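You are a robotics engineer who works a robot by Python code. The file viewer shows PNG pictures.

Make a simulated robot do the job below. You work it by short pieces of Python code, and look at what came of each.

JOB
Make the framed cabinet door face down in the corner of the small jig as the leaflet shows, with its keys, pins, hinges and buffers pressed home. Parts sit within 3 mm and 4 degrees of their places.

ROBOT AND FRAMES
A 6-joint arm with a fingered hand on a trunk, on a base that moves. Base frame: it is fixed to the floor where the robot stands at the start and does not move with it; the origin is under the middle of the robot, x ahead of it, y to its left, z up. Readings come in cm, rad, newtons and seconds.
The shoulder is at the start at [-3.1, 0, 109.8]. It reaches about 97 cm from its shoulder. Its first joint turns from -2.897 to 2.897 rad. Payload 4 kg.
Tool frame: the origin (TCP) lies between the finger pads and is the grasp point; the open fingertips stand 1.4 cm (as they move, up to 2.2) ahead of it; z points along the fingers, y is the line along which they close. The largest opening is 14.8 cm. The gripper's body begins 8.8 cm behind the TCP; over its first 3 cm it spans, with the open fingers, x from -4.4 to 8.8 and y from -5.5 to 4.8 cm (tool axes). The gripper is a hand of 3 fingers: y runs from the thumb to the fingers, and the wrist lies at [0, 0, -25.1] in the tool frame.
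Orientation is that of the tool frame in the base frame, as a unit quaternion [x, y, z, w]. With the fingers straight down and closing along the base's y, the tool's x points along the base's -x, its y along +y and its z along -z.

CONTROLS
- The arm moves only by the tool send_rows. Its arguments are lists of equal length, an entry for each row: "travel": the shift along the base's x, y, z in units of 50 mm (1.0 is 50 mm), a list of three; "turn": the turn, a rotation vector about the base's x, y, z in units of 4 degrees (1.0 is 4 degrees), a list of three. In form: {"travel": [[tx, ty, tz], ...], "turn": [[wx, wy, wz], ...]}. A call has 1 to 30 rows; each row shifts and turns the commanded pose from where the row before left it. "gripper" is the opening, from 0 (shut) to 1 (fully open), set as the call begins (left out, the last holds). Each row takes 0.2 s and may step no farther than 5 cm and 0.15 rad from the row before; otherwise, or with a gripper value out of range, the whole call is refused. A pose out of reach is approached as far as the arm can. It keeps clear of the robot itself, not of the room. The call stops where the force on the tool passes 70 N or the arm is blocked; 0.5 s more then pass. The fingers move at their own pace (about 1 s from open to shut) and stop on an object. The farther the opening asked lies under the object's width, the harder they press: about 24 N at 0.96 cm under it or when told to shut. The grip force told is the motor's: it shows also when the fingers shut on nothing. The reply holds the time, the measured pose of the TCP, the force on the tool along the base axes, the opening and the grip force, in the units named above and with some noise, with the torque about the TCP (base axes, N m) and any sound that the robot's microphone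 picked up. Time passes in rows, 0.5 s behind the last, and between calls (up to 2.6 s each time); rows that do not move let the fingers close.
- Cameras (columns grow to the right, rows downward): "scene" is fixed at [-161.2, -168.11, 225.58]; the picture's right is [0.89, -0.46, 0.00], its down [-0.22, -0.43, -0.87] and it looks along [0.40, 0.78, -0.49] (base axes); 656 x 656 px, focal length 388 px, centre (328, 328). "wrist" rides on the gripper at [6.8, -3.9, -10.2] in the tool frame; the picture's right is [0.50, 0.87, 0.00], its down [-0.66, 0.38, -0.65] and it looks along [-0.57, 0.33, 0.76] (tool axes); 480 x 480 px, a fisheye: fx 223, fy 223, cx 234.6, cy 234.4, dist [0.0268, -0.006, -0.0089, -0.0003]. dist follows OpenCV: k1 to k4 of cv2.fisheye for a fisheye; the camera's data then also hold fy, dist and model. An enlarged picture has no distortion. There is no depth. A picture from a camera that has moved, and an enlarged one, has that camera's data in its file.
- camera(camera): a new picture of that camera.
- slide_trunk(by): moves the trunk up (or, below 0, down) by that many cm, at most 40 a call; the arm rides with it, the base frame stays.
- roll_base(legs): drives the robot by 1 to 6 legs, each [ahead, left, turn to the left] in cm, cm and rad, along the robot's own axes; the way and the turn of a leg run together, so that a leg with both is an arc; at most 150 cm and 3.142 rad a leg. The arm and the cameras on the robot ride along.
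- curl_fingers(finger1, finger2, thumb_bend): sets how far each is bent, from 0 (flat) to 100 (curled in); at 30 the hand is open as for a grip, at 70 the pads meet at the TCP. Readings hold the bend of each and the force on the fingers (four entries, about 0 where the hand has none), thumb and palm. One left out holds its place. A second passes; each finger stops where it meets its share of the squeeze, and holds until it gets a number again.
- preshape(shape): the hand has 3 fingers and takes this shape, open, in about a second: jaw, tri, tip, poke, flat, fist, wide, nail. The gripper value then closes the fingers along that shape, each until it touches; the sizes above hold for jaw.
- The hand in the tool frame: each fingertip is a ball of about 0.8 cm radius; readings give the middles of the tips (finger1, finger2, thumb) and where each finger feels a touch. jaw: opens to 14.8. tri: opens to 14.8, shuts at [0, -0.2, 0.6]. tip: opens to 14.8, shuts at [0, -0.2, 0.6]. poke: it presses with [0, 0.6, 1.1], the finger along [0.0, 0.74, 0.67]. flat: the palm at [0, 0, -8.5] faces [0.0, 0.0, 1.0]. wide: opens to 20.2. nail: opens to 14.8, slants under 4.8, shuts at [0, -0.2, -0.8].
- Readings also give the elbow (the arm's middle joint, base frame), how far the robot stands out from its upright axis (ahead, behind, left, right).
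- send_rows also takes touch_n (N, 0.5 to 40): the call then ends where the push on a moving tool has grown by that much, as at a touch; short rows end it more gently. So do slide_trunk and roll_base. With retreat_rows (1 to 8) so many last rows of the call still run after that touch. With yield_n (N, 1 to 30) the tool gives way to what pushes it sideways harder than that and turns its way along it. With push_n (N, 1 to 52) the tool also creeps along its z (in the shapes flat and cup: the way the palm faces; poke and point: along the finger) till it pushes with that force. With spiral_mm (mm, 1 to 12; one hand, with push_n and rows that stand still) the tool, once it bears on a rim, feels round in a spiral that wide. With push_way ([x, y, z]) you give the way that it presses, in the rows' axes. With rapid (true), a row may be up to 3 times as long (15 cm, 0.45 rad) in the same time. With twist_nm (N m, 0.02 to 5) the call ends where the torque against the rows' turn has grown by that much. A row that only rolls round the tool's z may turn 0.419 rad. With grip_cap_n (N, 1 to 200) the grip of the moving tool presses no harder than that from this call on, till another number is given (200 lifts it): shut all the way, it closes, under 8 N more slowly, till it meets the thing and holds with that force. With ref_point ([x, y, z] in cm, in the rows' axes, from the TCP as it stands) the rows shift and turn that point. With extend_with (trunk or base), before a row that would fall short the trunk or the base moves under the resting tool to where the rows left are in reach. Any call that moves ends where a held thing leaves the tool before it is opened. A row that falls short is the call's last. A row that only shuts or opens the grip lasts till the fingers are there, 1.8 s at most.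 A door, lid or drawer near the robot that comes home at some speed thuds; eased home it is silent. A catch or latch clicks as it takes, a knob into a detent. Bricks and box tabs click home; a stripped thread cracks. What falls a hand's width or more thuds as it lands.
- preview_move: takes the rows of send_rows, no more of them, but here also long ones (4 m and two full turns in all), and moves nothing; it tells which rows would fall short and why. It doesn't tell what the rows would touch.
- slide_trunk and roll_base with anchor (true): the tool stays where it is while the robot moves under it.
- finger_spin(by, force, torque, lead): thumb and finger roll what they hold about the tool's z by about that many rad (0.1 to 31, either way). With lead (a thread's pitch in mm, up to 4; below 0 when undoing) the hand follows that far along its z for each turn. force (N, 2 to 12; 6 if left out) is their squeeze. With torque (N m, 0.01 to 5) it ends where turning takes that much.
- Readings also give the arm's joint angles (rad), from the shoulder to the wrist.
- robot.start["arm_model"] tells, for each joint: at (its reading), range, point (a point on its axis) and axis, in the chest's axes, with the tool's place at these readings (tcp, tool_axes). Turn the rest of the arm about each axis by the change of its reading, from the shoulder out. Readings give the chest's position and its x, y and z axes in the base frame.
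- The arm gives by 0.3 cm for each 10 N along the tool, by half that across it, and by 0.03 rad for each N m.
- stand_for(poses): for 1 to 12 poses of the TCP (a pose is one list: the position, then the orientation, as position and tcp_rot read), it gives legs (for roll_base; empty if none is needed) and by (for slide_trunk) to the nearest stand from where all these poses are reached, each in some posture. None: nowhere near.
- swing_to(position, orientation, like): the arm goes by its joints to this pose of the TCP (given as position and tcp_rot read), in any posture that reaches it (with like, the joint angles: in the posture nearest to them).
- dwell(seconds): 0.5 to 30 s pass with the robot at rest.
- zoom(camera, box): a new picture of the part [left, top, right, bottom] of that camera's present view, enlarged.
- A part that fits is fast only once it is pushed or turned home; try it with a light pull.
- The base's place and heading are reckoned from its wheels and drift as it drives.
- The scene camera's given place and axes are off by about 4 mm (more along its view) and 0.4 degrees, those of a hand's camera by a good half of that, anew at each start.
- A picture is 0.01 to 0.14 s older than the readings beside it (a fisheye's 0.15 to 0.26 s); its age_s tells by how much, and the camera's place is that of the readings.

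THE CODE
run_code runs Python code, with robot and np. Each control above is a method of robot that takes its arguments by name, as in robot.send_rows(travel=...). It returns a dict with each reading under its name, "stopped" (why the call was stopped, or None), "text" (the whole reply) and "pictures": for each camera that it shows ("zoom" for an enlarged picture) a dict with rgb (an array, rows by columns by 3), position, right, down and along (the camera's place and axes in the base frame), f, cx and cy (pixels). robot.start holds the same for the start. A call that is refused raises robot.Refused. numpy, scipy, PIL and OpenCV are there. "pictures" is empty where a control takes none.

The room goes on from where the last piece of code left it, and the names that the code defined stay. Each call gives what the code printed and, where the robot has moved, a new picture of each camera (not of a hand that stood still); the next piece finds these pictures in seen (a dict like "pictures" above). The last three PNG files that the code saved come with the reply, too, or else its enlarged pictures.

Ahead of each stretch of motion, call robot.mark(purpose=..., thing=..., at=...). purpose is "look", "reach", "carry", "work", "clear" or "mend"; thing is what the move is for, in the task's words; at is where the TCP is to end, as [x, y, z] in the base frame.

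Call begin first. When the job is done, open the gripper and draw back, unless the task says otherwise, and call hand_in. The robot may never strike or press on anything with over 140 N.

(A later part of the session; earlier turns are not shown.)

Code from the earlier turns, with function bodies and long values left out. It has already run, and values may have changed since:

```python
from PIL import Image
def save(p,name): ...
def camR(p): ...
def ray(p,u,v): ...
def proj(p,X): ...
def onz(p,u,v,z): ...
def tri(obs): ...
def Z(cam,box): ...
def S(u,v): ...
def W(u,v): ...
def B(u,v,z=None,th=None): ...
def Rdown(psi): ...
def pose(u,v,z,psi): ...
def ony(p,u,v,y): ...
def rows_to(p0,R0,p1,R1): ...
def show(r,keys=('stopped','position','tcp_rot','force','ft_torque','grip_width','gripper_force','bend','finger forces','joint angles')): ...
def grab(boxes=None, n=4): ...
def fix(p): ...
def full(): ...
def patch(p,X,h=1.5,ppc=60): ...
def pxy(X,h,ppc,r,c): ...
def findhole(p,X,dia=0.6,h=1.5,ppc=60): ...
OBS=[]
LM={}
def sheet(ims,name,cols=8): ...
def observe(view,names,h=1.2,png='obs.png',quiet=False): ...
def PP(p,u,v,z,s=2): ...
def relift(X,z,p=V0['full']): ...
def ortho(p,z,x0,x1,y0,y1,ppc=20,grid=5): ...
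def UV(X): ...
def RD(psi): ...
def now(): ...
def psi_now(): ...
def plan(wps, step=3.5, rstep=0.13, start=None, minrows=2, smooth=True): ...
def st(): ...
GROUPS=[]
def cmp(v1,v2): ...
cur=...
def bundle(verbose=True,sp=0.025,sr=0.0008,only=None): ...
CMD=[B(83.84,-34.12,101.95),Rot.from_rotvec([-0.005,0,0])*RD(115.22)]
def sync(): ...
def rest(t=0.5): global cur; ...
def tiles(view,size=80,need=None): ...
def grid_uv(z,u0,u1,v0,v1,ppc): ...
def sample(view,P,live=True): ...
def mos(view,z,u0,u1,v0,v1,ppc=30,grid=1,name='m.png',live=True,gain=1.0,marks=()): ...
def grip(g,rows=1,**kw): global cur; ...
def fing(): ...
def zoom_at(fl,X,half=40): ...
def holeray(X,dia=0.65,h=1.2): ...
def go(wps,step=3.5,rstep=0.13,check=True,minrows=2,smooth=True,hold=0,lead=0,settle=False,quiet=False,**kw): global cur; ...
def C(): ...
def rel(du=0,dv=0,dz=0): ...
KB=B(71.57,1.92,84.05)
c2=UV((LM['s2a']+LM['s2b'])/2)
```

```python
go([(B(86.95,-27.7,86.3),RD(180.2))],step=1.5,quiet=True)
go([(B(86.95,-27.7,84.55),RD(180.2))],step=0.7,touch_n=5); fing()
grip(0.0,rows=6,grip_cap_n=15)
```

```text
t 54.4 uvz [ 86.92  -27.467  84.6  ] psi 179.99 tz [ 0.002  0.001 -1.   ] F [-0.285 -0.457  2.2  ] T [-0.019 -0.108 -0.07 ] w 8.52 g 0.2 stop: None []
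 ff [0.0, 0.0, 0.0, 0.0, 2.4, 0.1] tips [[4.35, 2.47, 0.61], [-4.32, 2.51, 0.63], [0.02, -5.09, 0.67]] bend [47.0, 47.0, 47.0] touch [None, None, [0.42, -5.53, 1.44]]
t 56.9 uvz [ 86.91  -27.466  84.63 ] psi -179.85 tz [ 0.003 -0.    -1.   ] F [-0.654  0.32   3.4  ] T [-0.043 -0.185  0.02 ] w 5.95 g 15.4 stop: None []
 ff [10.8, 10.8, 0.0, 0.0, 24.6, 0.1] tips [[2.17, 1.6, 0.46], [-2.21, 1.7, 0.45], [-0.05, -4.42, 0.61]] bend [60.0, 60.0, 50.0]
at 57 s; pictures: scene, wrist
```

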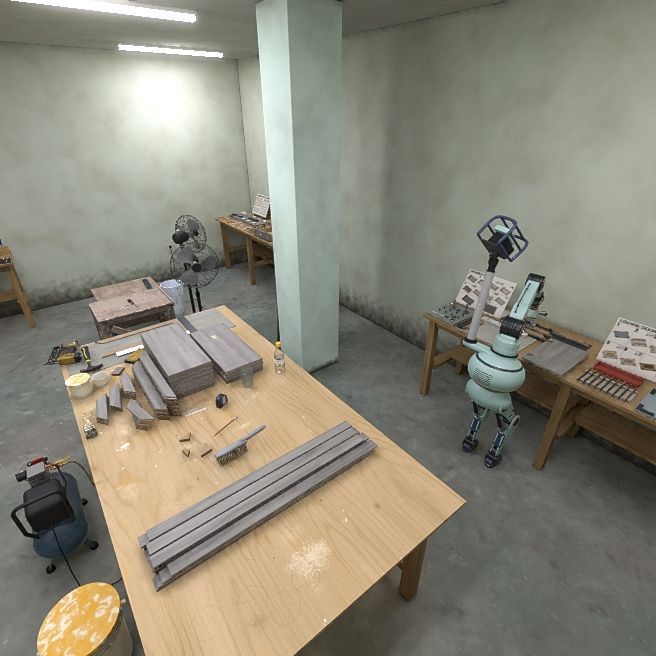

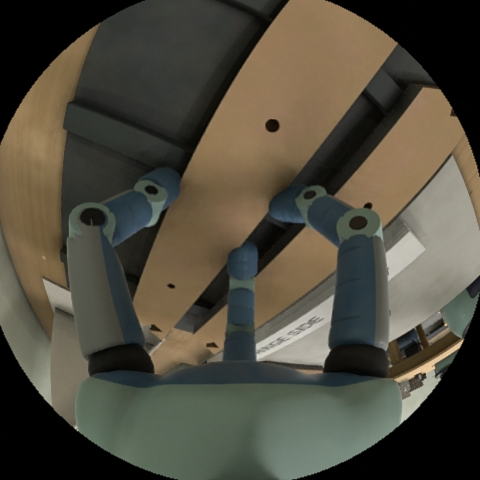

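```python
robot.mark(purpose='carry',thing='long frame strip',at=B(67.5,-19.4,84.3).tolist())
go([rel(0,0,2.8)],step=1.2); fing()
go([(B(80,-26.5,90.5),RD(177)),(B(68,-23,91.5),RD(150)),(B(64.5,-21.5,91.5),RD(90)),(B(65.5,-20.5,90.5),RD(30)),(B(67.4,-19.5,88),RD(0))],step=3.2,rstep=0.135,settle=True); fing()
def held2(Xa,Xb,L,dia=0.65):
    cam=fix(full())['position']; out=[]; ims=[]
    for X in (Xa,Xb):
        Xn,d,res,im,z=holeray(X,dia,1.5); out.append(Xn); ims.append(im); print('  d %.3f res %.3f'%(d,res))
    sheet(ims,'o.png')
    s=L/np.linalg.norm(out[0]-out[1]); o=[UV(cam+(X-cam)*s) for X in out]
    d=o[0]-o[1]; print('holes',o,'centre',(o[0]+o[1])/2,'dir %.2f'%np.degrees(np.arctan2(d[1],d[0]))); return o
p=UV(now()[0])
held2(B(p[0]-1.3,p[1]-1.35+7,p[2]),B(p[0]-1.3,p[1]-1.35-7,p[2]),14.0)
```

```text
t 58.1 uvz [ 86.999 -27.421  87.24 ] psi -179.92 tz [-0.002 -0.001 -1.   ] F [ 1.118  0.003 -2.4  ] T [-0.008  0.012 -0.01 ] w 5.95 g 14.8 stop: None []
 ff [10.9, 10.8, 0.0, 0.1, 21.6, 0.0] tips [[2.22, 1.43, 0.42], [-2.2, 1.48, 0.44], [-0.04, -4.61, 0.58]] bend [61.0, 60.0, 50.0] touch [[2.24, 0.96, 0.43], [-2.24, 1.01, 0.43], [0.02, -4.11, 0.58]]
t 64.7 uvz [ 67.469 -19.16   88.05 ] psi 0.08 tz [ 0.003 -0.    -1.   ] F [-0.081  0.116 -0.8  ] T [ 0.022 -0.045 -0.01 ] w 6.03 g 15.2 stop: None []
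 ff [10.7, 10.5, 0.0, 0.1, 21.3, 0.1] tips [[2.22, 1.43, 0.42], [-2.31, 1.49, 0.4], [-0.04, -4.61, 0.58]] bend [60.0, 60.0, 50.0] touch [[2.23, 0.97, 0.39], [-2.31, 0.94, 0.43], [0.01, -4.13, 0.6]]
  d 0.650 res 0.000
  d 0.634 res 0.004
holes [array([ 65.776, -13.663,  87.734]), array([ 65.804, -27.663,  87.734])] centre [ 65.79  -20.663  87.734] dir 90.11
at 65 s; pictures: scene, wrist, o.png
```

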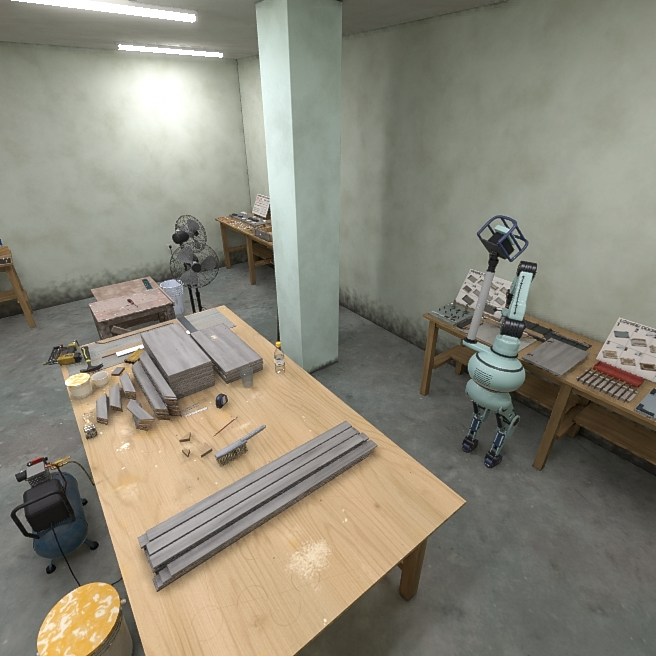

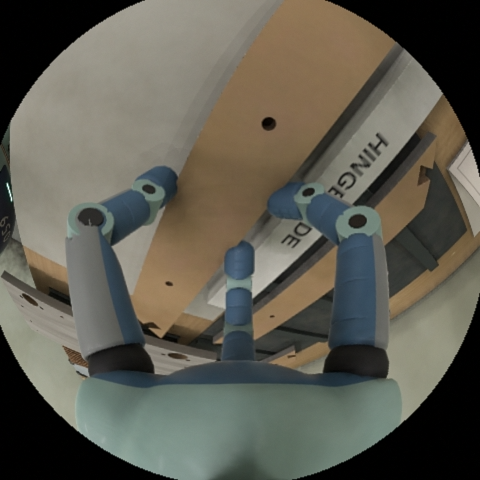

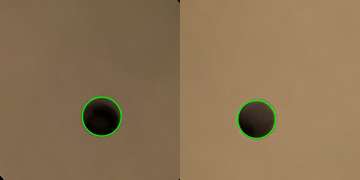

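```python
CMD[0]=CMD[0]+B(0,0.25,0.05)
go([(B(67.7,-19.75,85.2),RD(0))],step=1.5,quiet=True)
go([(B(67.7,-19.75,83.8),RD(0))],step=0.25,touch_n=3); fing()
grip(0.54)
go([rel(0,0,2.6)],step=1.3,settle=True)
LM['Ba']=B(66.1,-14.3,84.05); LM['Bb']=B(66.1,-28.3,84.05)
def seeholes(names,z=84.05,view='tmp',h=1.2):
    fl=full(); out={}; ims=[]
    for n,X in names.items():
        X=B(X[0],X[1],X[2] if len(X)>2 else z); zz=zoom_at(fl,X)
        if zz is None: print(n,'not in view'); continue
        Xn,d,res,im=findhole(fix(zz),X,0.65,h); ims.append(im); good=res<0.015 and abs(d/0.65-1)<0.15
        print(n,UV(Xn),'d %.3f res %.3f'%(d,res),'' if good else 'BAD')
        if good: out[n]=UV(Xn)
    sheet(ims,'o.png'); return out
seeholes({'Ba':(66.1,-14.3),'Bb':(66.1,-28.3),'fL':UV(LM['fL']),'fR':UV(LM['fR']),'La':UV(LM['La'])})
```

```text
t 67.2 uvz [ 67.718 -19.986  84.22 ] psi 0.08 tz [ 0.001 -0.002 -1.   ] F [ 0.696  0.485 -0.8  ] T [-0.012 -0.008  0.   ] w 6.04 g 15.0 stop: stopped in row 7: the force on the tool changed by as much as was asked; the commanded pose now lies on the row's line, as far along as the tool got []
 ff [10.9, 11.2, 0.0, 0.0, 22.0, 0.0] tips [[2.35, 1.56, 0.48], [-2.31, 1.49, 0.4], [-0.04, -4.61, 0.58]] bend [60.0, 60.0, 50.0] touch [[2.16, 1.04, 0.39], [-2.32, 0.99, 0.42], [-0.04, -4.08, 0.63]]
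t 68.5 uvz [ 67.718 -19.986  84.24 ] psi 0.08 tz [ 0.003 -0.    -1.   ] F [-0.035 -0.197  0.   ] T [-0.014  0.033  0.   ] w 8.05 g 0.1 stop: None []
 ff [0.3, 0.0, 0.0, 0.1, 0.2, 0.0] tips [[4.12, 2.41, 0.61], [-4.2, 2.4, 0.55], [-0.02, -4.88, 0.55]] bend [49.0, 48.0, 48.0]
t 69.8 uvz [ 67.766 -19.772  86.82 ] psi 0.08 tz [ 0.003 -0.    -1.   ] F [-0.179  0.134 -0.2  ] T [-0.001  0.051  0.   ] w 8.02 g 0.2 stop: None []
Ba [ 66.076 -14.188  84.05 ] d 0.654 res 0.002 
Bb [ 66.119 -28.153  84.05 ] d 0.656 res 0.003 
fL not in view
fR [ 73.381 -30.227  84.708] d 0.582 res 0.052 BAD
La not in view
at 70 s; pictures: scene, wrist, o.png
```

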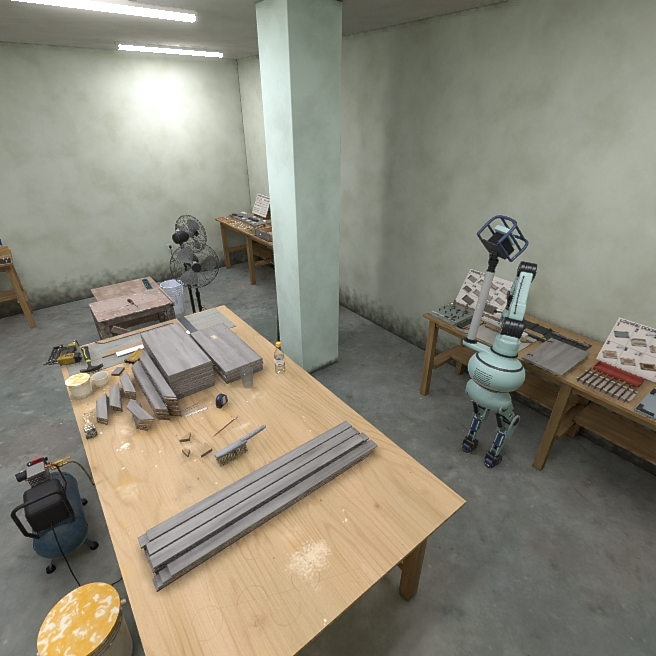

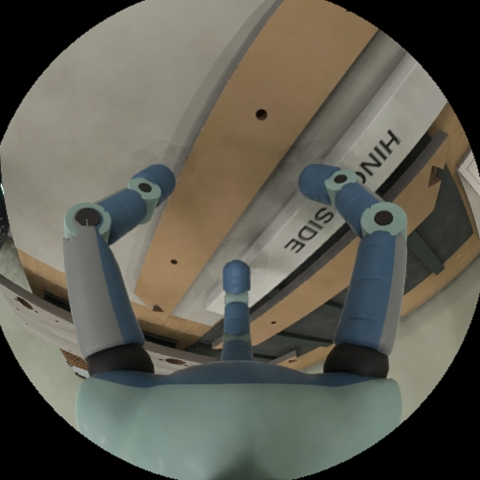

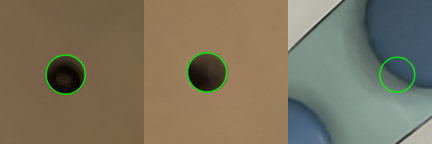

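```python
robot.mark(purpose='work',thing='long frame strip',at=B(62.3,-27.1,84.4).tolist())
go([(B(60.5,-29,86.9),RD(4)),(B(58.8,-31.0,86.0),RD(5.2))],step=2.8,gripper=1.0,quiet=True)
go([(B(58.8,-31.0,84.4),RD(5.2))],step=0.6,touch_n=3); fing()
if not cur['stopped']:
    go([(B(62.7,-30.6,84.4),RD(5.2))],step=0.4,touch_n=5,settle=True); fing(); print(C())
    seeholes({'Bb':(69.0,-28.0),'fR':UV(LM['fR'])})
    mos('V11',84.05,58,77,-44,-20,ppc=36);
```

```text
t 72.8 uvz [ 58.793 -30.965  84.49 ] psi 5.12 tz [ 0.  0. -1.] F [ 0.636 -0.419 -0.3  ] T [ 0.028 -0.015 -0.01 ] w 14.82 g 0.1 stop: None []
 ff [0.0, 0.1, 0.0, 0.1, 0.1, 0.1] tips [[7.09, 4.17, 0.56], [-7.08, 4.07, 0.66], [0.01, -8.13, 0.59]] bend [30.0, 30.0, 30.0] touch None
t 76.2 uvz [ 62.6   -30.641  84.35 ] psi 5.63 tz [ 0.003 -0.    -1.   ] F [-5.474  0.066  0.2  ] T [ 0.01  -0.002  0.34 ] w 14.82 g 0.2 stop: None []
 ff [4.3, 0.9, 0.0, 0.0, 0.0, 0.0] tips [[7.1, 3.91, 0.56], [-7.09, 4.07, 0.67], [0.01, -8.13, 0.59]] bend [30.0, 30.0, 30.0] touch [[7.34, 4.77, 0.44], [-6.72, 4.61, 0.36], None]
[ 62.7 -30.6  84.4]
Bb [ 69.093 -27.832  84.05 ] d 0.656 res 0.003 
fR [ 73.67  -29.472  84.708] d 0.830 res 0.047 BAD
at 76 s; pictures: scene, wrist, o.png, m.png
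```

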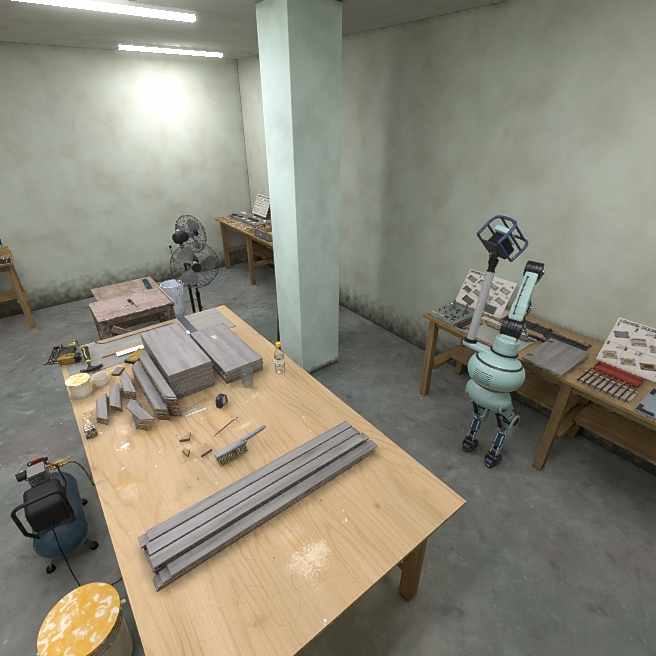

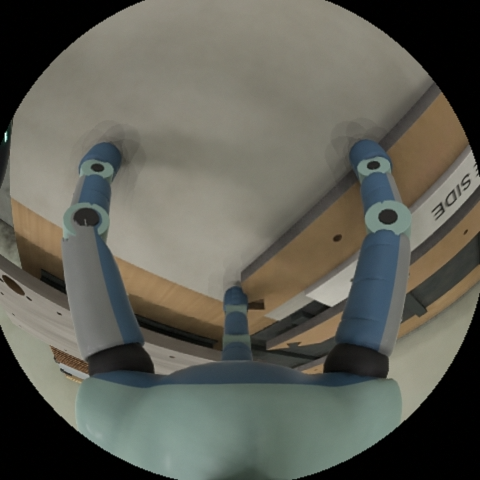

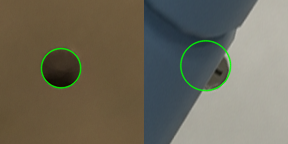

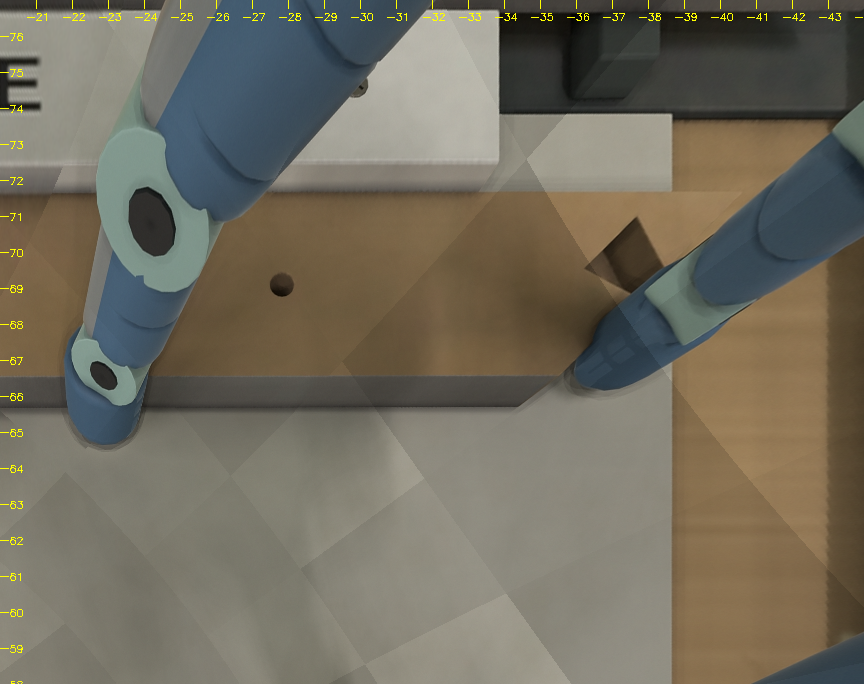

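```python
go([(B(62.55,-30.2,84.4),RD(5.2)),(B(62.52,-27.6,84.4),RD(5.2))],step=0.5,touch_n=8,settle=True); fing(); print(cur.get('mean force'))
h=seeholes({'Bb':(69.05,-25.0),'fR':UV(LM['fR'])})
```

```text
t 78.8 uvz [ 62.456 -27.872  84.55 ] psi 5.12 tz [-0.    -0.006 -1.   ] F [-6.424 -2.405 -0.6  ] T [-0.113  0.051 -0.01 ] w 14.77 g 0.0 stop: None []
 ff [3.6, 3.2, 0.0, 0.0, 0.0, 0.0] tips [[7.1, 4.1, 0.56], [-7.17, 4.02, 0.66], [0.01, -8.13, 0.59]] bend [30.0, 30.0, 30.0] touch [[7.33, 4.83, 0.5], [-6.72, 4.48, 0.58], None]
[-5.58, -3.31, -0.1]
Bb [ 68.934 -25.463  84.05 ] d 0.656 res 0.003 
fR [ 73.426 -29.534  84.708] d 0.682 res 0.005
at 79 s; pictures: scene, wrist, o.png
```

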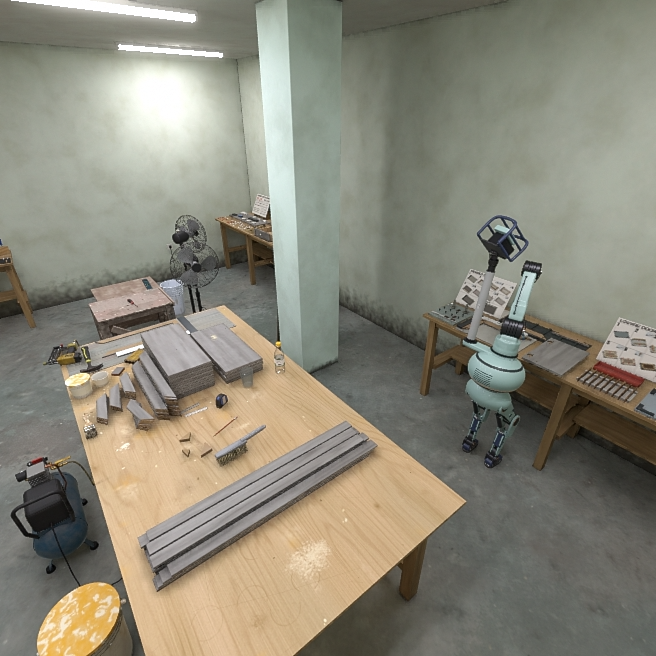

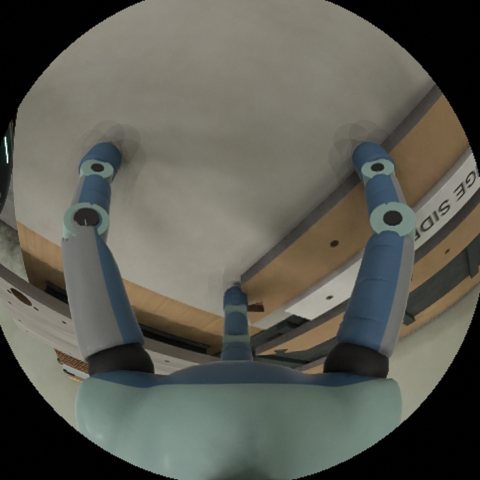

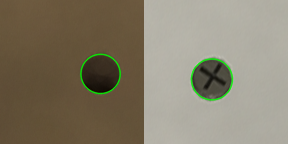

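```python
go([rel(-0.05,1.35,0)],step=0.17,touch_n=3,settle=True); fing(); print(cur.get('mean force'),C())
h=seeholes({'Bb':(69.0,-24.5),'fR':UV(LM['fR'])})
```

```text
t 81.2 uvz [ 62.321 -27.147  84.36 ] psi 5.38 tz [ 0.  0. -1.] F [-6.491 -1.073 -0.1  ] T [-0.086 -0.025  0.01 ] w 14.78 g 0.0 stop: stopped in row 7: the force on the tool changed by as much as was asked; the commanded pose now lies on the row's line, as far along as the tool got []
 ff [3.2, 3.6, 0.0, 0.1, 0.0, 0.0] tips [[7.22, 4.05, 0.48], [-7.12, 4.06, 0.6], [0.01, -8.13, 0.59]] bend [30.0, 30.0, 30.0] touch [[7.27, 4.91, 0.38], [-6.72, 4.47, 0.52], None]
[-5.68, -2.01, 0.6] [ 62.506 -27.235  84.4  ]
Bb [ 69.04  -24.743  84.05 ] d 0.662 res 0.002 
fR [ 73.591 -29.521  84.708] d 0.689 res 0.005
at 81 s; pictures: scene, wrist, o.png
```

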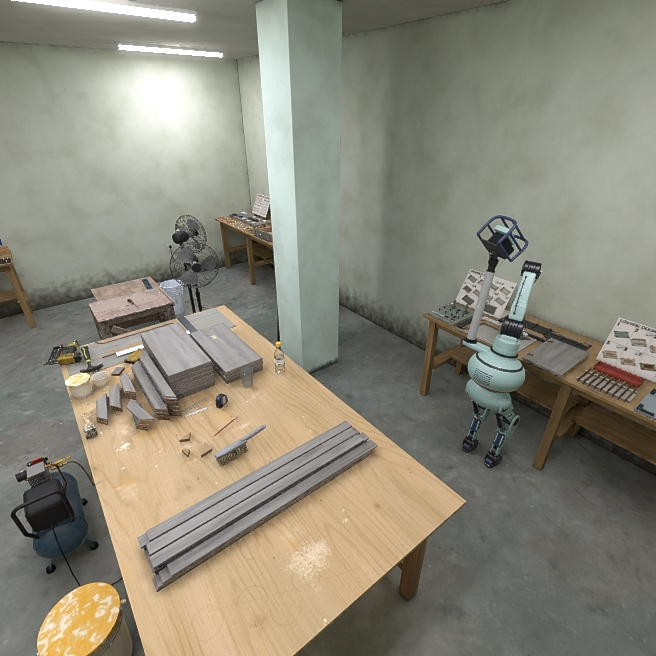

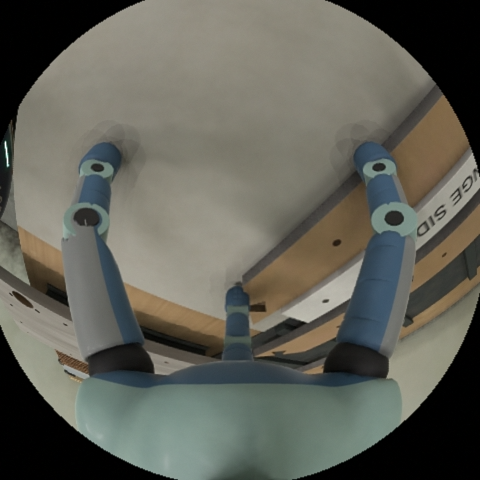

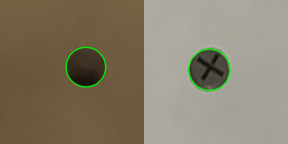

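```python
sc=seen['scene']; u,v=proj(sc,KB+[0,0,1]); print(u,v)
a=Z('scene',[u-20,v-20,u+20,v+20]); Image.fromarray(a['rgb']).resize((900,900),Image.LANCZOS).save('z1.png')
```

```text
483.42609457337016 317.26000878402505
at 81 s; pictures: z1.png
```

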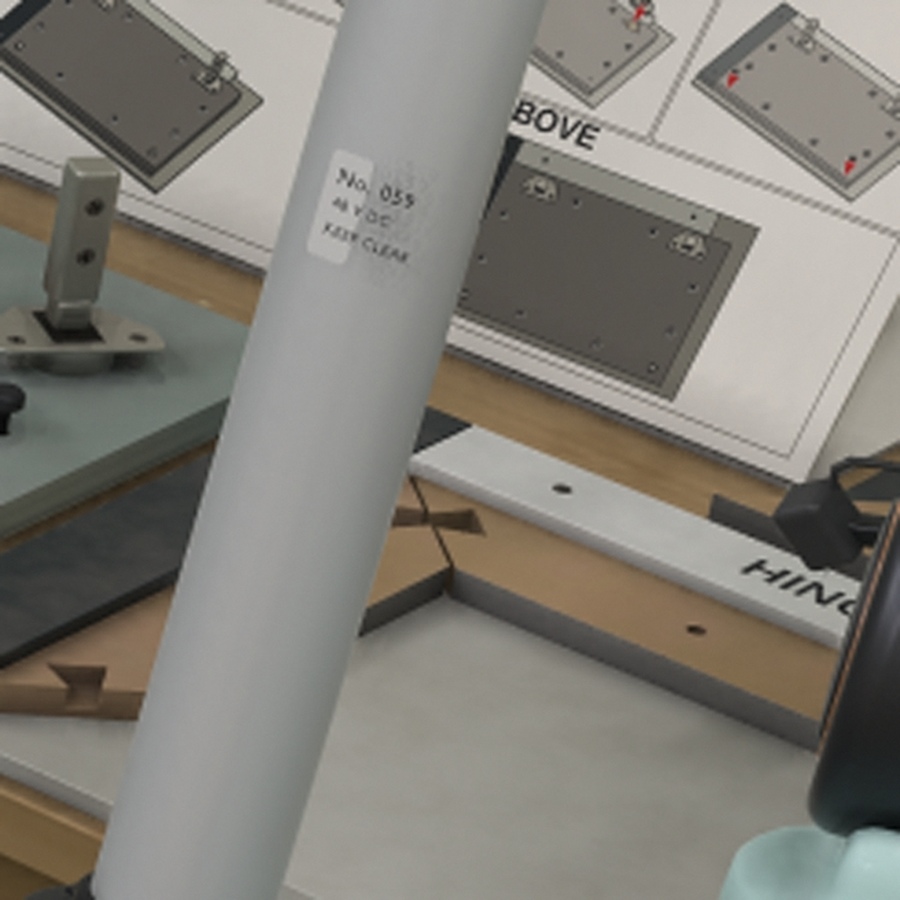

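```python
def corner(X=KB,name='z1.png',h=14):
    u,v=proj(seen['scene'],np.array(X)+[0,0,1]); a=Z('scene',[u-h,v-h,u+h,v+h]); Image.fromarray(a['rgb']).resize((800,800),Image.LANCZOS).save(name)
go([rel(-0.05,0.6,0)],step=0.2,touch_n=9,settle=True); fing(); print(cur.get('mean force'),C())
h=seeholes({'Bb':(69.0,-24.5),'fR':UV(LM['fR'])}); print(h['Bb']-h['fR']); corner()
```

```text
t 83.2 uvz [ 62.355 -26.788  84.43 ] psi 4.80 tz [-0.003  0.    -1.   ] F [-4.861 -5.022 -0.6  ] T [-0.024  0.035 -0.32 ] w 14.79 g 0.1 stop: None []
 ff [2.0, 5.4, 0.0, 0.0, 0.1, 0.0] tips [[7.0, 4.07, 0.58], [-7.12, 4.09, 0.6], [0.01, -8.13, 0.59]] bend [30.0, 29.0, 30.0] touch [[7.16, 4.81, 0.48], [-6.74, 4.56, 0.53], None]
[-4.03, -5.52, 0.4] [ 62.456 -26.635  84.4  ]
Bb [ 69.143 -24.647  84.05 ] d 0.659 res 0.002 
fR [ 73.646 -29.663  84.708] d 0.688 res 0.006 
[-4.504  5.017 -0.658]
at 83 s; pictures: scene, wrist, o.png, z1.png
```

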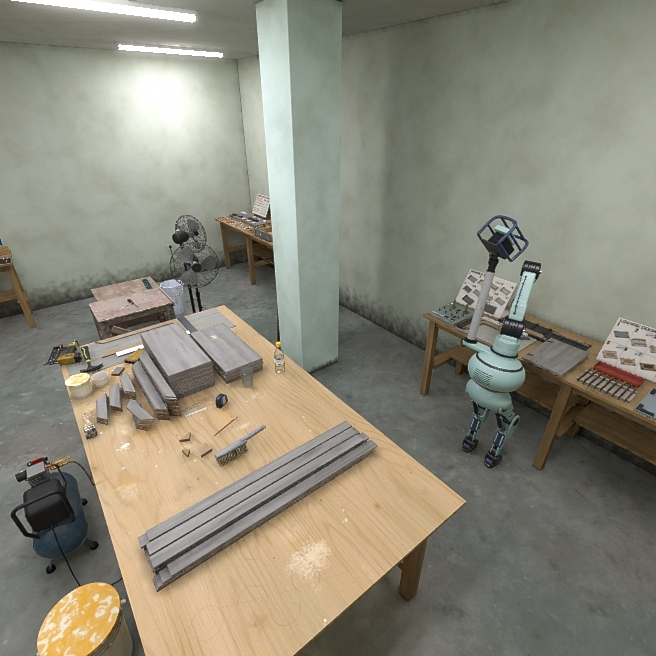

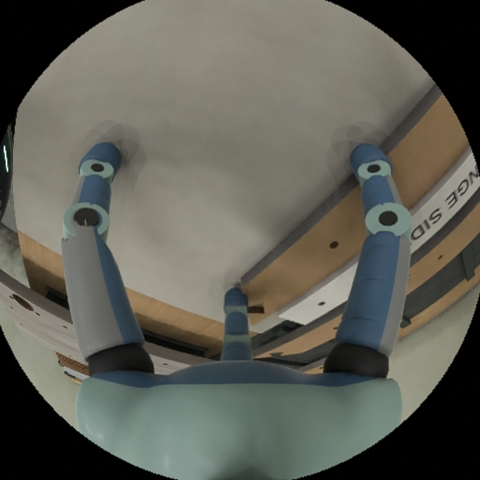

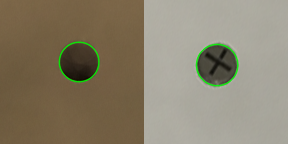

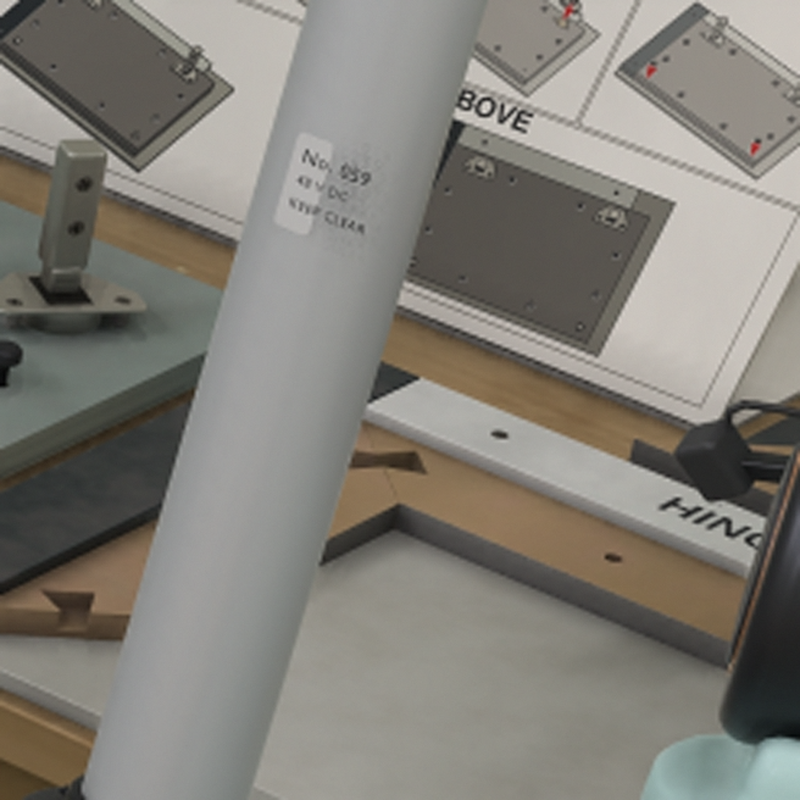

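```python
robot.mark(purpose='reach',thing='long frame strip',at=B(79.4,-25.6,84.7).tolist())
go([rel(-0.6,-0.4,0.9),(B(62,-27,88.5),RD(8))],step=2.0,quiet=True)
go([(B(66,-25,93),RD(60)),(B(70,-24,94),RD(112))],gripper=0.56,settle=True)
LM['Ba']=B(69.0,-10.6,84.05); LM['Bb']=B(69.0,-24.6,84.05); GROUPS[3]=['La','Lb','Ba','Bb']
observe('V12',['fL','fR','s1a','s1b','La','Lb','Ba','Bb'],quiet=True); bundle(only=['fL','fR','s1a','s1b','La','Lb','Ba','Bb'])
mos('V12',84.05,56,77,-14,8,ppc=44);
```

```text
t 88.5 uvz [ 70.117 -23.779  94.02 ] psi 111.79 tz [ 0.    -0.002 -1.   ] F [ 0.626  0.091 -0.3  ] T [ 0.03  -0.005  0.02 ] w 8.25 g 0.0 stop: None []
dp [-0.152 -0.182 -0.139] +- [0.038 0.165 0.19 ] dr deg [-0.13  -0.217  0.154] +- [0.04  0.048 0.05 ] rms 0.0071
Ba 1 [ 68.992 -10.689  84.101] sd [0.027 0.048 0.253]
Bb 1 [ 69.004 -24.665  84.101] sd [0.033 0.035 0.253]
La 2 [62.972 -0.424 84.093] sd [0.03  0.042 0.252]
Lb 2 [54.956 -0.471 84.109] sd [0.039 0.053 0.253]
fL 4 [73.558 -2.671 84.678] sd [0.023 0.025 0.25 ]
fR 7 [ 73.567 -29.685  84.662] sd [0.033 0.032 0.25 ]
s1a 8 [ 80.438 -18.669  84.448] sd [0.025 0.024 0.25 ]
s1b 7 [ 80.458 -32.678  84.429] sd [0.035 0.033 0.25 ]
V0 [-0.041  0.097  0.052] [0.081 0.045 0.064]
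V1 [-0.264 -0.556  0.086] [-0.237  0.323  0.646]
V10 [0.009 0.054 0.041] [ 0.054  0.018 -0.054]
V12 [-0.01   0.006 -0.008] [-0.021 -0.028  0.027]
V2c [ 0.058 -0.009 -0.04 ] [-0.038 -0.085  0.001]
V3 [-0.015 -0.061  0.014] [-0.01   0.051  0.019]
V4 [-0.007 -0.001  0.032] [ 0.001  0.037 -0.016]
V5 [-0.025  0.006 -0.019] [-0.003  0.067  0.016]
V6 [-0.011  0.    -0.016] [-0.024  0.017  0.019]
V9 [ 0.006 -0.004 -0.01 ] [ 0.003  0.032 -0.03 ]
at 89 s; pictures: scene, wrist, obs.png, m.png
```

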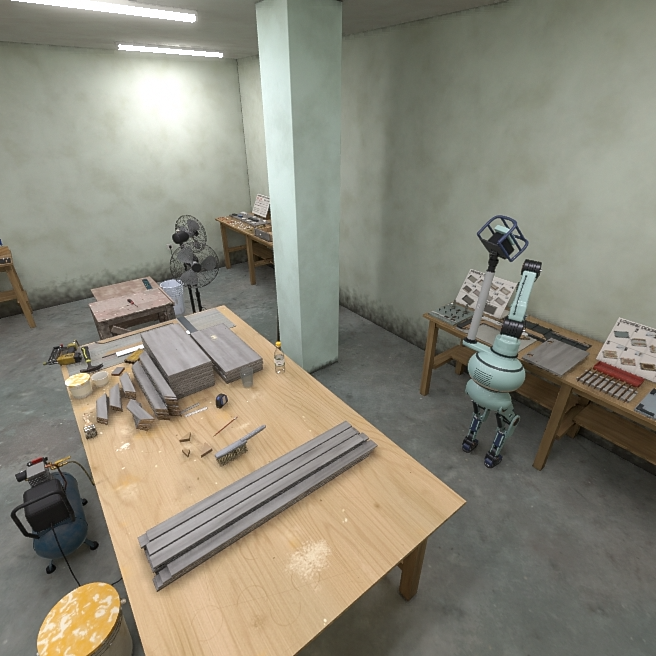

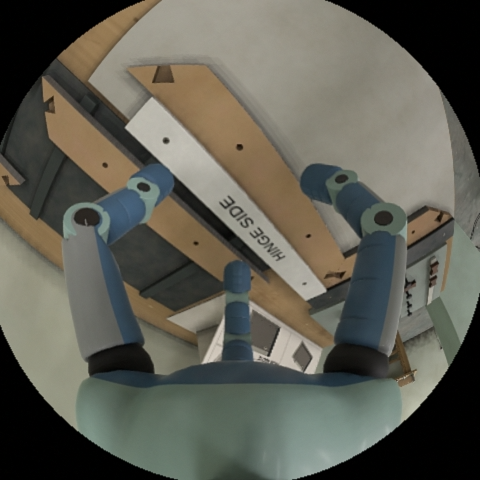

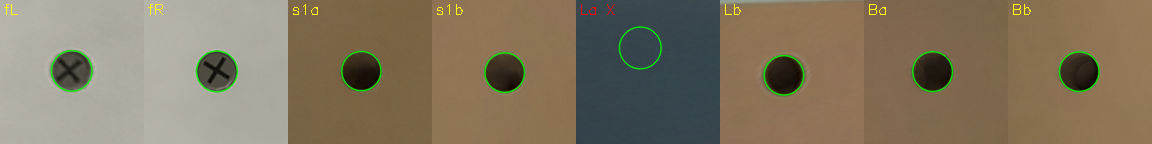

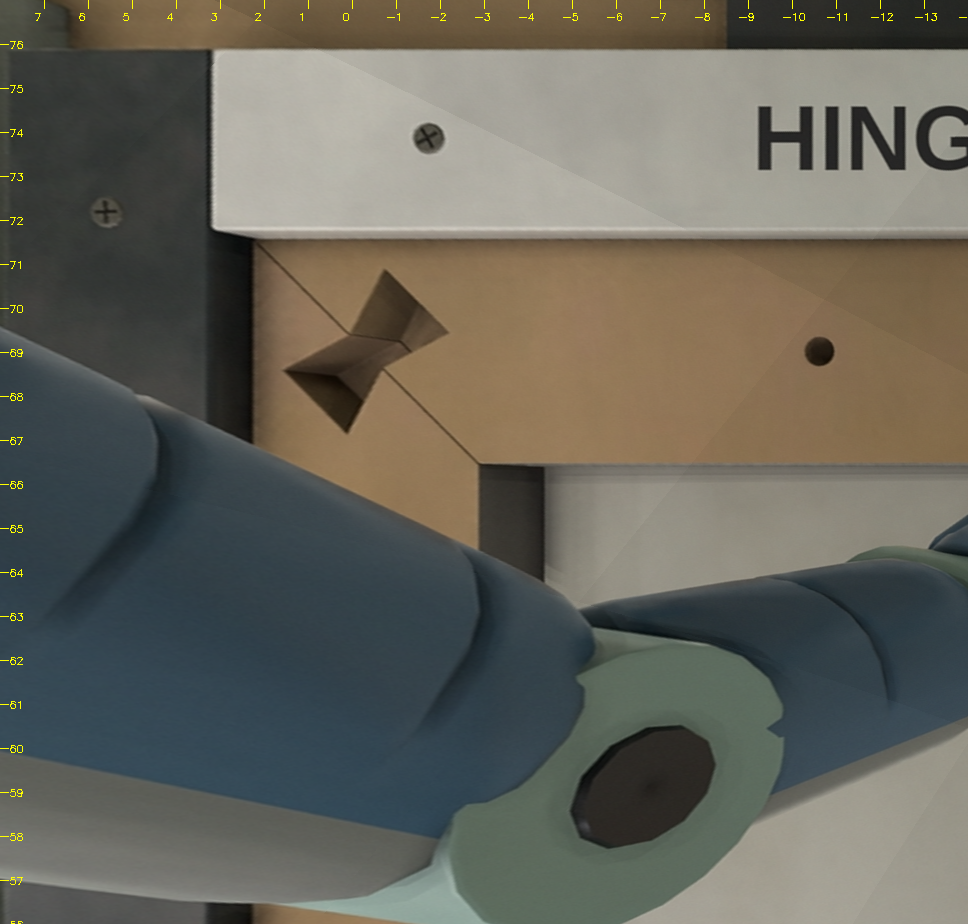

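```python
go([(B(76,-25,91),RD(158)),(B(79.4,-25.7,86.6),RD(180))],settle=True)
h=seeholes({'s1a':UV(LM['s1a']),'s1b':UV(LM['s1b'])})
e=UV(now()[0])-C(); print('err',e)
uc=np.mean([h[k][0] for k in h])
go([(B(uc-1.07-e[0],-25.7,84.72-e[2]),RD(180))],step=0.5,touch_n=4); fing()
```

```text
t 91.7 uvz [ 79.662 -25.619  86.6  ] psi 179.83 tz [-0.001  0.002 -1.   ] F [-0.429 -0.126  0.5  ] T [-0.01   0.002  0.02 ] w 8.25 g 0.1 stop: None []
s1a [ 80.586 -18.716  84.448] d 0.662 res 0.003 
s1b [ 80.585 -32.737  84.429] d 0.664 res 0.002 
err [0.262 0.081 0.   ]
t 93.4 uvz [ 79.268 -25.661  84.68 ] psi 179.83 tz [-0.001  0.002 -1.   ] F [ 1.065 -0.292 -0.8  ] T [-0.012 -0.008  0.03 ] w 8.25 g 0.0 stop: None []
 ff [0.0, 0.1, 0.0, 0.0, 0.1, 0.1] tips [[4.19, 2.51, 0.59], [-4.24, 2.62, 0.72], [0.0, -4.85, 0.58]] bend [48.0, 48.0, 48.0] touch None
at 93 s; pictures: scene, wrist, o.png
```

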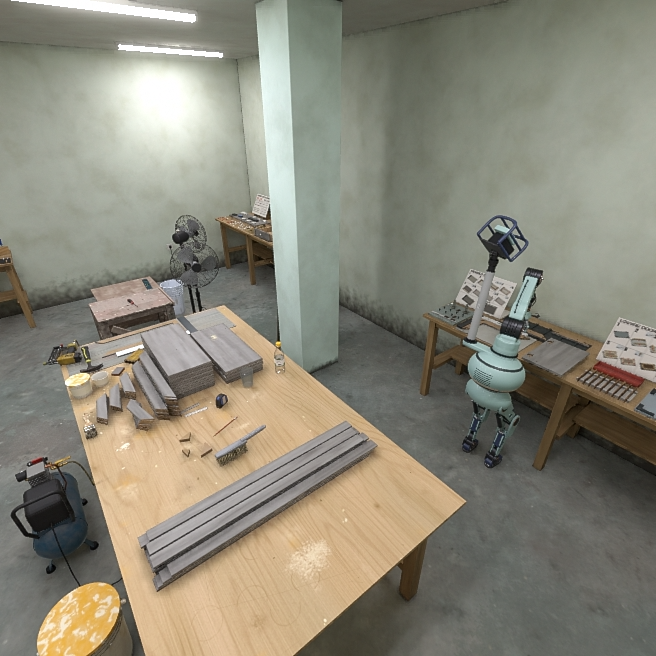

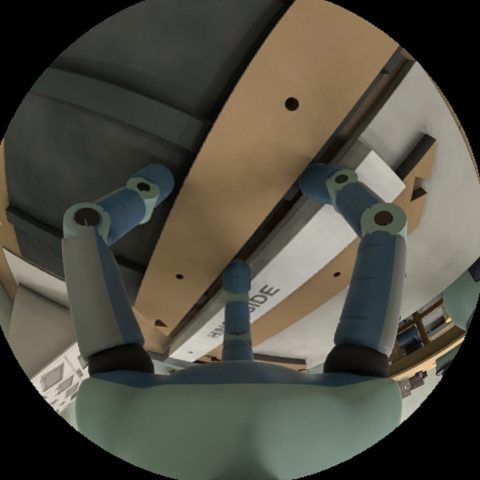

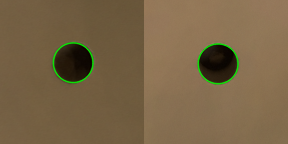

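```python
CMD[0]=CMD[0]+B(0.15,0.05,0)
grip(0.0,rows=6,grip_cap_n=10)
robot.mark(purpose='carry',thing='long frame strip',at=B(47.7,-17.8,84.3).tolist())
go([rel(0,0,2.6)],step=1.2,quiet=True); fing()
go([(B(72,-24,88.6),RD(180)),(B(54,-19.5,88.2),RD(180)),(B(47.5,-18.1,86.2),RD(180))],step=3.2,settle=True); fing()
p=UV(now()[0])
o=held2(B(p[0]+1.25,p[1]+7,p[2]-0.2),B(p[0]+1.25,p[1]-7,p[2]-0.2),14.0)
seeholes({'La':UV(LM['La']),'Lb':UV(LM['Lb']),'Ba':UV(LM['Ba']),'Bb':UV(LM['Bb'])})
```

```text
t 95.1 uvz [ 79.294 -25.686  84.66 ] psi 179.83 tz [-0.001  0.002 -1.   ] F [-0.01  0.51  0.1 ] T [ 0.01  -0.002 -0.01 ] w 6.31 g 10.3 stop: None []
 ff [5.9, 7.2, 0.1, 0.0, 13.0, 0.0] tips [[3.02, 2.02, 0.52], [-2.73, 1.93, 0.47], [-0.03, -4.22, 0.6]] bend [55.0, 56.0, 52.0]
 ff [6.5, 7.5, 0.0, 0.0, 14.0, 0.0] tips [[3.05, 1.73, 0.54], [-2.84, 1.81, 0.53], [0.01, -4.31, 0.64]] bend [55.0, 57.0, 51.0] touch [[3.11, 1.22, 0.54], [-2.76, 1.22, 0.47], [-0.01, -3.79, 0.62]]
t 99.6 uvz [ 47.459 -17.954  86.32 ] psi 179.83 tz [-0.001  0.002 -1.   ] F [ 0.995 -0.686 -1.8  ] T [-0.021 -0.006 -0.01 ] w 6.41 g 10.2 stop: None []
 ff [6.3, 7.9, 0.0, 0.0, 14.2, 0.0] tips [[3.05, 1.73, 0.54], [-2.84, 1.81, 0.53], [0.01, -4.31, 0.64]] bend [55.0, 57.0, 51.0] touch [[3.04, 1.25, 0.48], [-2.81, 1.24, 0.49], [-0.03, -3.81, 0.53]]
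  d 0.650 res 0.004
  d 0.656 res 0.002
holes [array([ 48.782, -11.037,  85.954]), array([ 48.591, -25.036,  85.954])] centre [ 48.686 -18.036  85.954] dir 89.22
La [63.067 -0.493 84.093] d 0.643 res 0.004 
Lb [55.188 -0.387 84.109] d 0.676 res 0.080 BAD
Ba not in view
Bb not in view
at 100 s; pictures: scene, wrist, o.png
```

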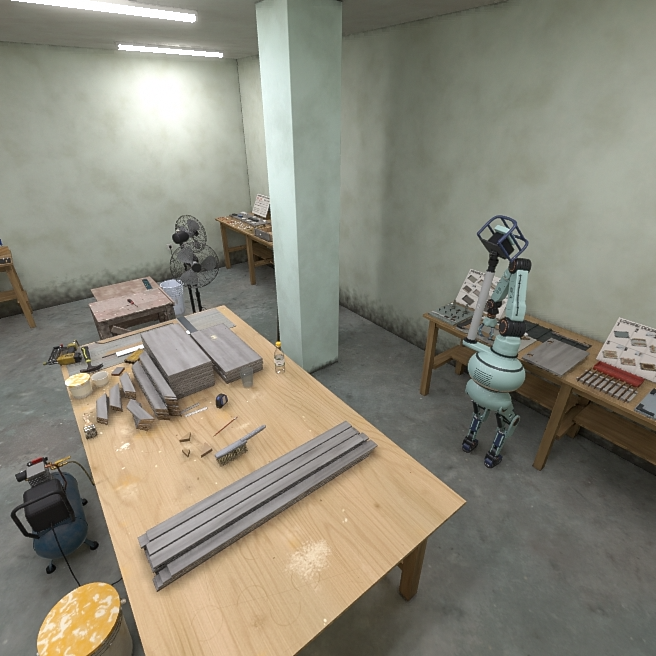

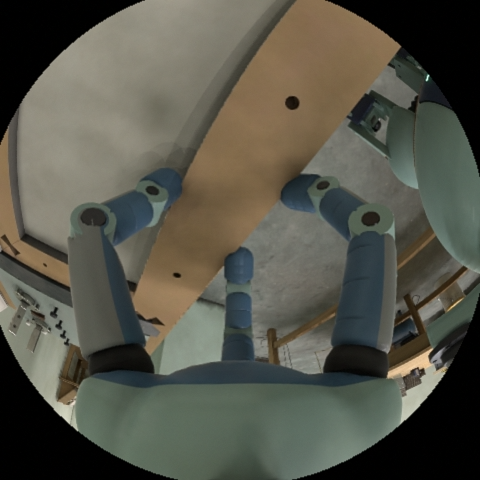

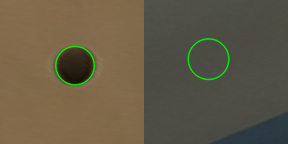

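```python
go([(CMD[0]+B(0.25,-0.02,-1.3),RD(180.8))],step=0.8,quiet=True)
go([rel(0,0,-1.0)],step=0.2,touch_n=2.5,settle=True); fing(); print(C(),cur.get('mean force'))
p=UV(now()[0])
o=held2(B(p[0]+1.25,p[1]+7,p[2]-0.3),B(p[0]+1.25,p[1]-7,p[2]-0.3),14.0)
seeholes({'La':UV(LM['La']),'Lb':UV(LM['Lb'])})
mos('V13',84.1,43,57,-8,6,ppc=60);
```

```text
t 102.5 uvz [ 47.691 -18.016  84.33 ] psi -179.28 tz [-0.001  0.002 -1.   ] F [0.018 0.098 0.3  ] T [-0.033 -0.014 -0.01 ] w 6.42 g 10.4 stop: stopped in row 6: the force on the tool changed by as much as was asked; the commanded pose now lies on the row's line, as far along as the tool got []
 ff [6.3, 8.3, 0.1, 0.1, 14.6, 0.0] tips [[3.05, 1.73, 0.54], [-2.84, 1.81, 0.53], [0.01, -4.31, 0.64]] bend [55.0, 57.0, 51.0] touch [[3.07, 1.24, 0.57], [-2.84, 1.24, 0.5], [-0.02, -3.78, 0.67]]
[ 47.75 -18.12  84.33] [-0.01, 0.26, -0.54]
  d 0.663 res 0.005
  d 0.660 res 0.001
holes [array([ 49.   , -10.947,  84.027]), array([ 49.099, -24.947,  84.027])] centre [ 49.05  -17.947  84.027] dir 90.41
La [63.044 -0.496 84.093] d 0.649 res 0.005 
Lb [54.352 -0.527 84.109] d 0.694 res 0.052 BAD
at 103 s; pictures: scene, wrist, o.png, m.png
```

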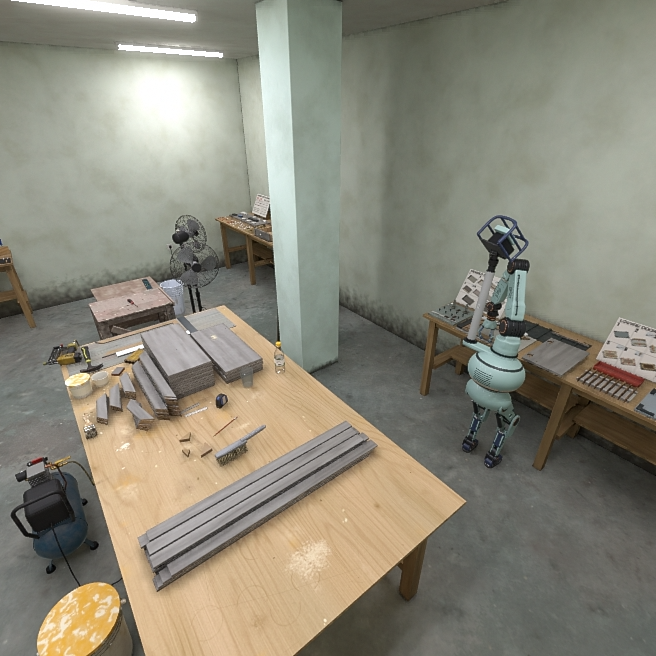

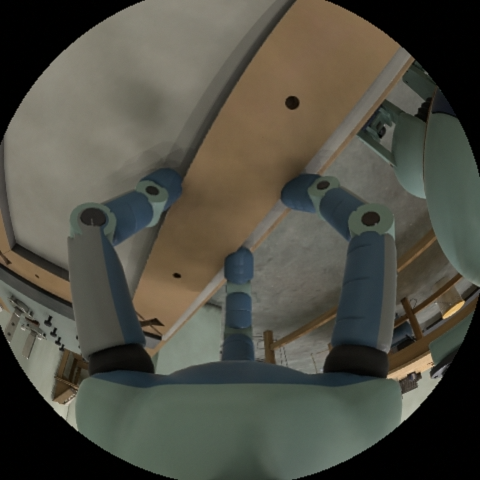

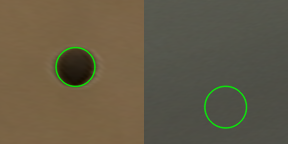

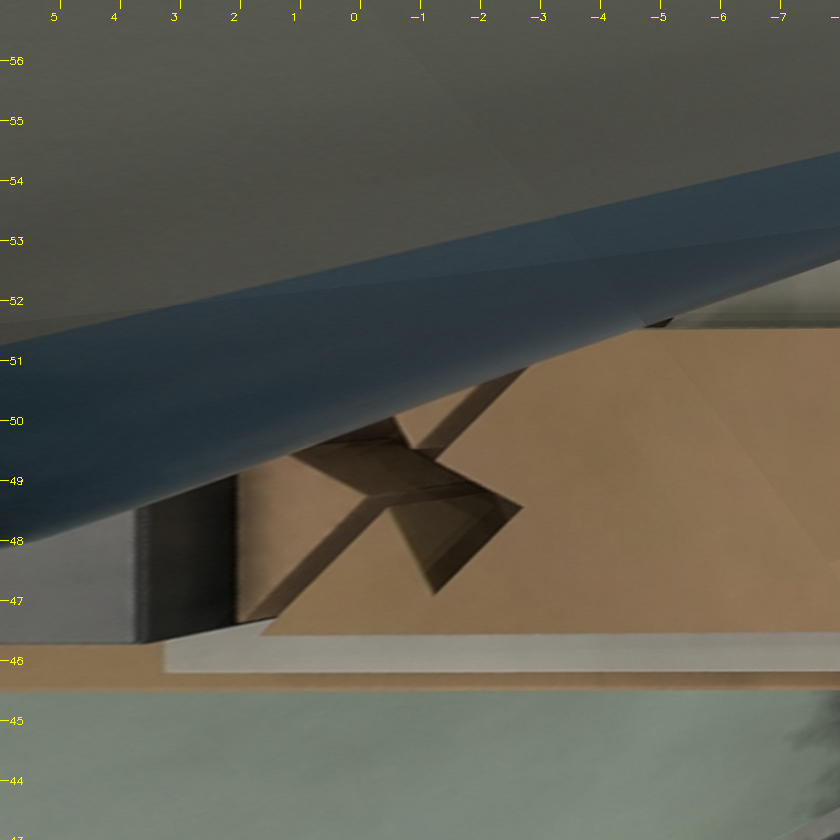

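```python
go([(CMD[0]+B(0.03,0.42,0.02),RD(180.45))],step=0.12,touch_n=3,settle=True); fing(); print(C(),cur.get('mean force'))
p=UV(now()[0])
o=held2(B(p[0]+1.25,p[1]+7,p[2]-0.3),B(p[0]+1.25,p[1]-7,p[2]-0.3),14.0)
seeholes({'La':UV(LM['La'])})
mos('V14',84.08,43,57,-8,6,ppc=60);
```

```text
t 104.5 uvz [ 47.801 -17.691  84.42 ] psi -179.76 tz [-0.003  0.003 -1.   ] F [-0.088 -0.492  0.7  ] T [-0.005 -0.03  -0.01 ] w 6.43 g 9.3 stop: None []
 ff [6.3, 8.1, 0.0, 0.1, 14.7, 0.0] tips [[3.05, 1.73, 0.54], [-2.84, 1.81, 0.53], [0.01, -4.31, 0.64]] bend [55.0, 57.0, 51.0] touch [[3.15, 1.34, 0.5], [-2.79, 1.22, 0.49], [-0.06, -3.76, 0.55]]
[ 47.78 -17.7   84.35] [0.25, -0.15, -0.34]
  d 0.659 res 0.004
  d 0.656 res 0.001
holes [array([ 48.962, -10.946,  84.026]), array([ 48.947, -24.946,  84.026])] centre [ 48.955 -17.946  84.026] dir 89.94
La [62.887 -0.809 84.093] d 0.640 res 0.004
at 104 s; pictures: scene, wrist, o.png, m.png
```

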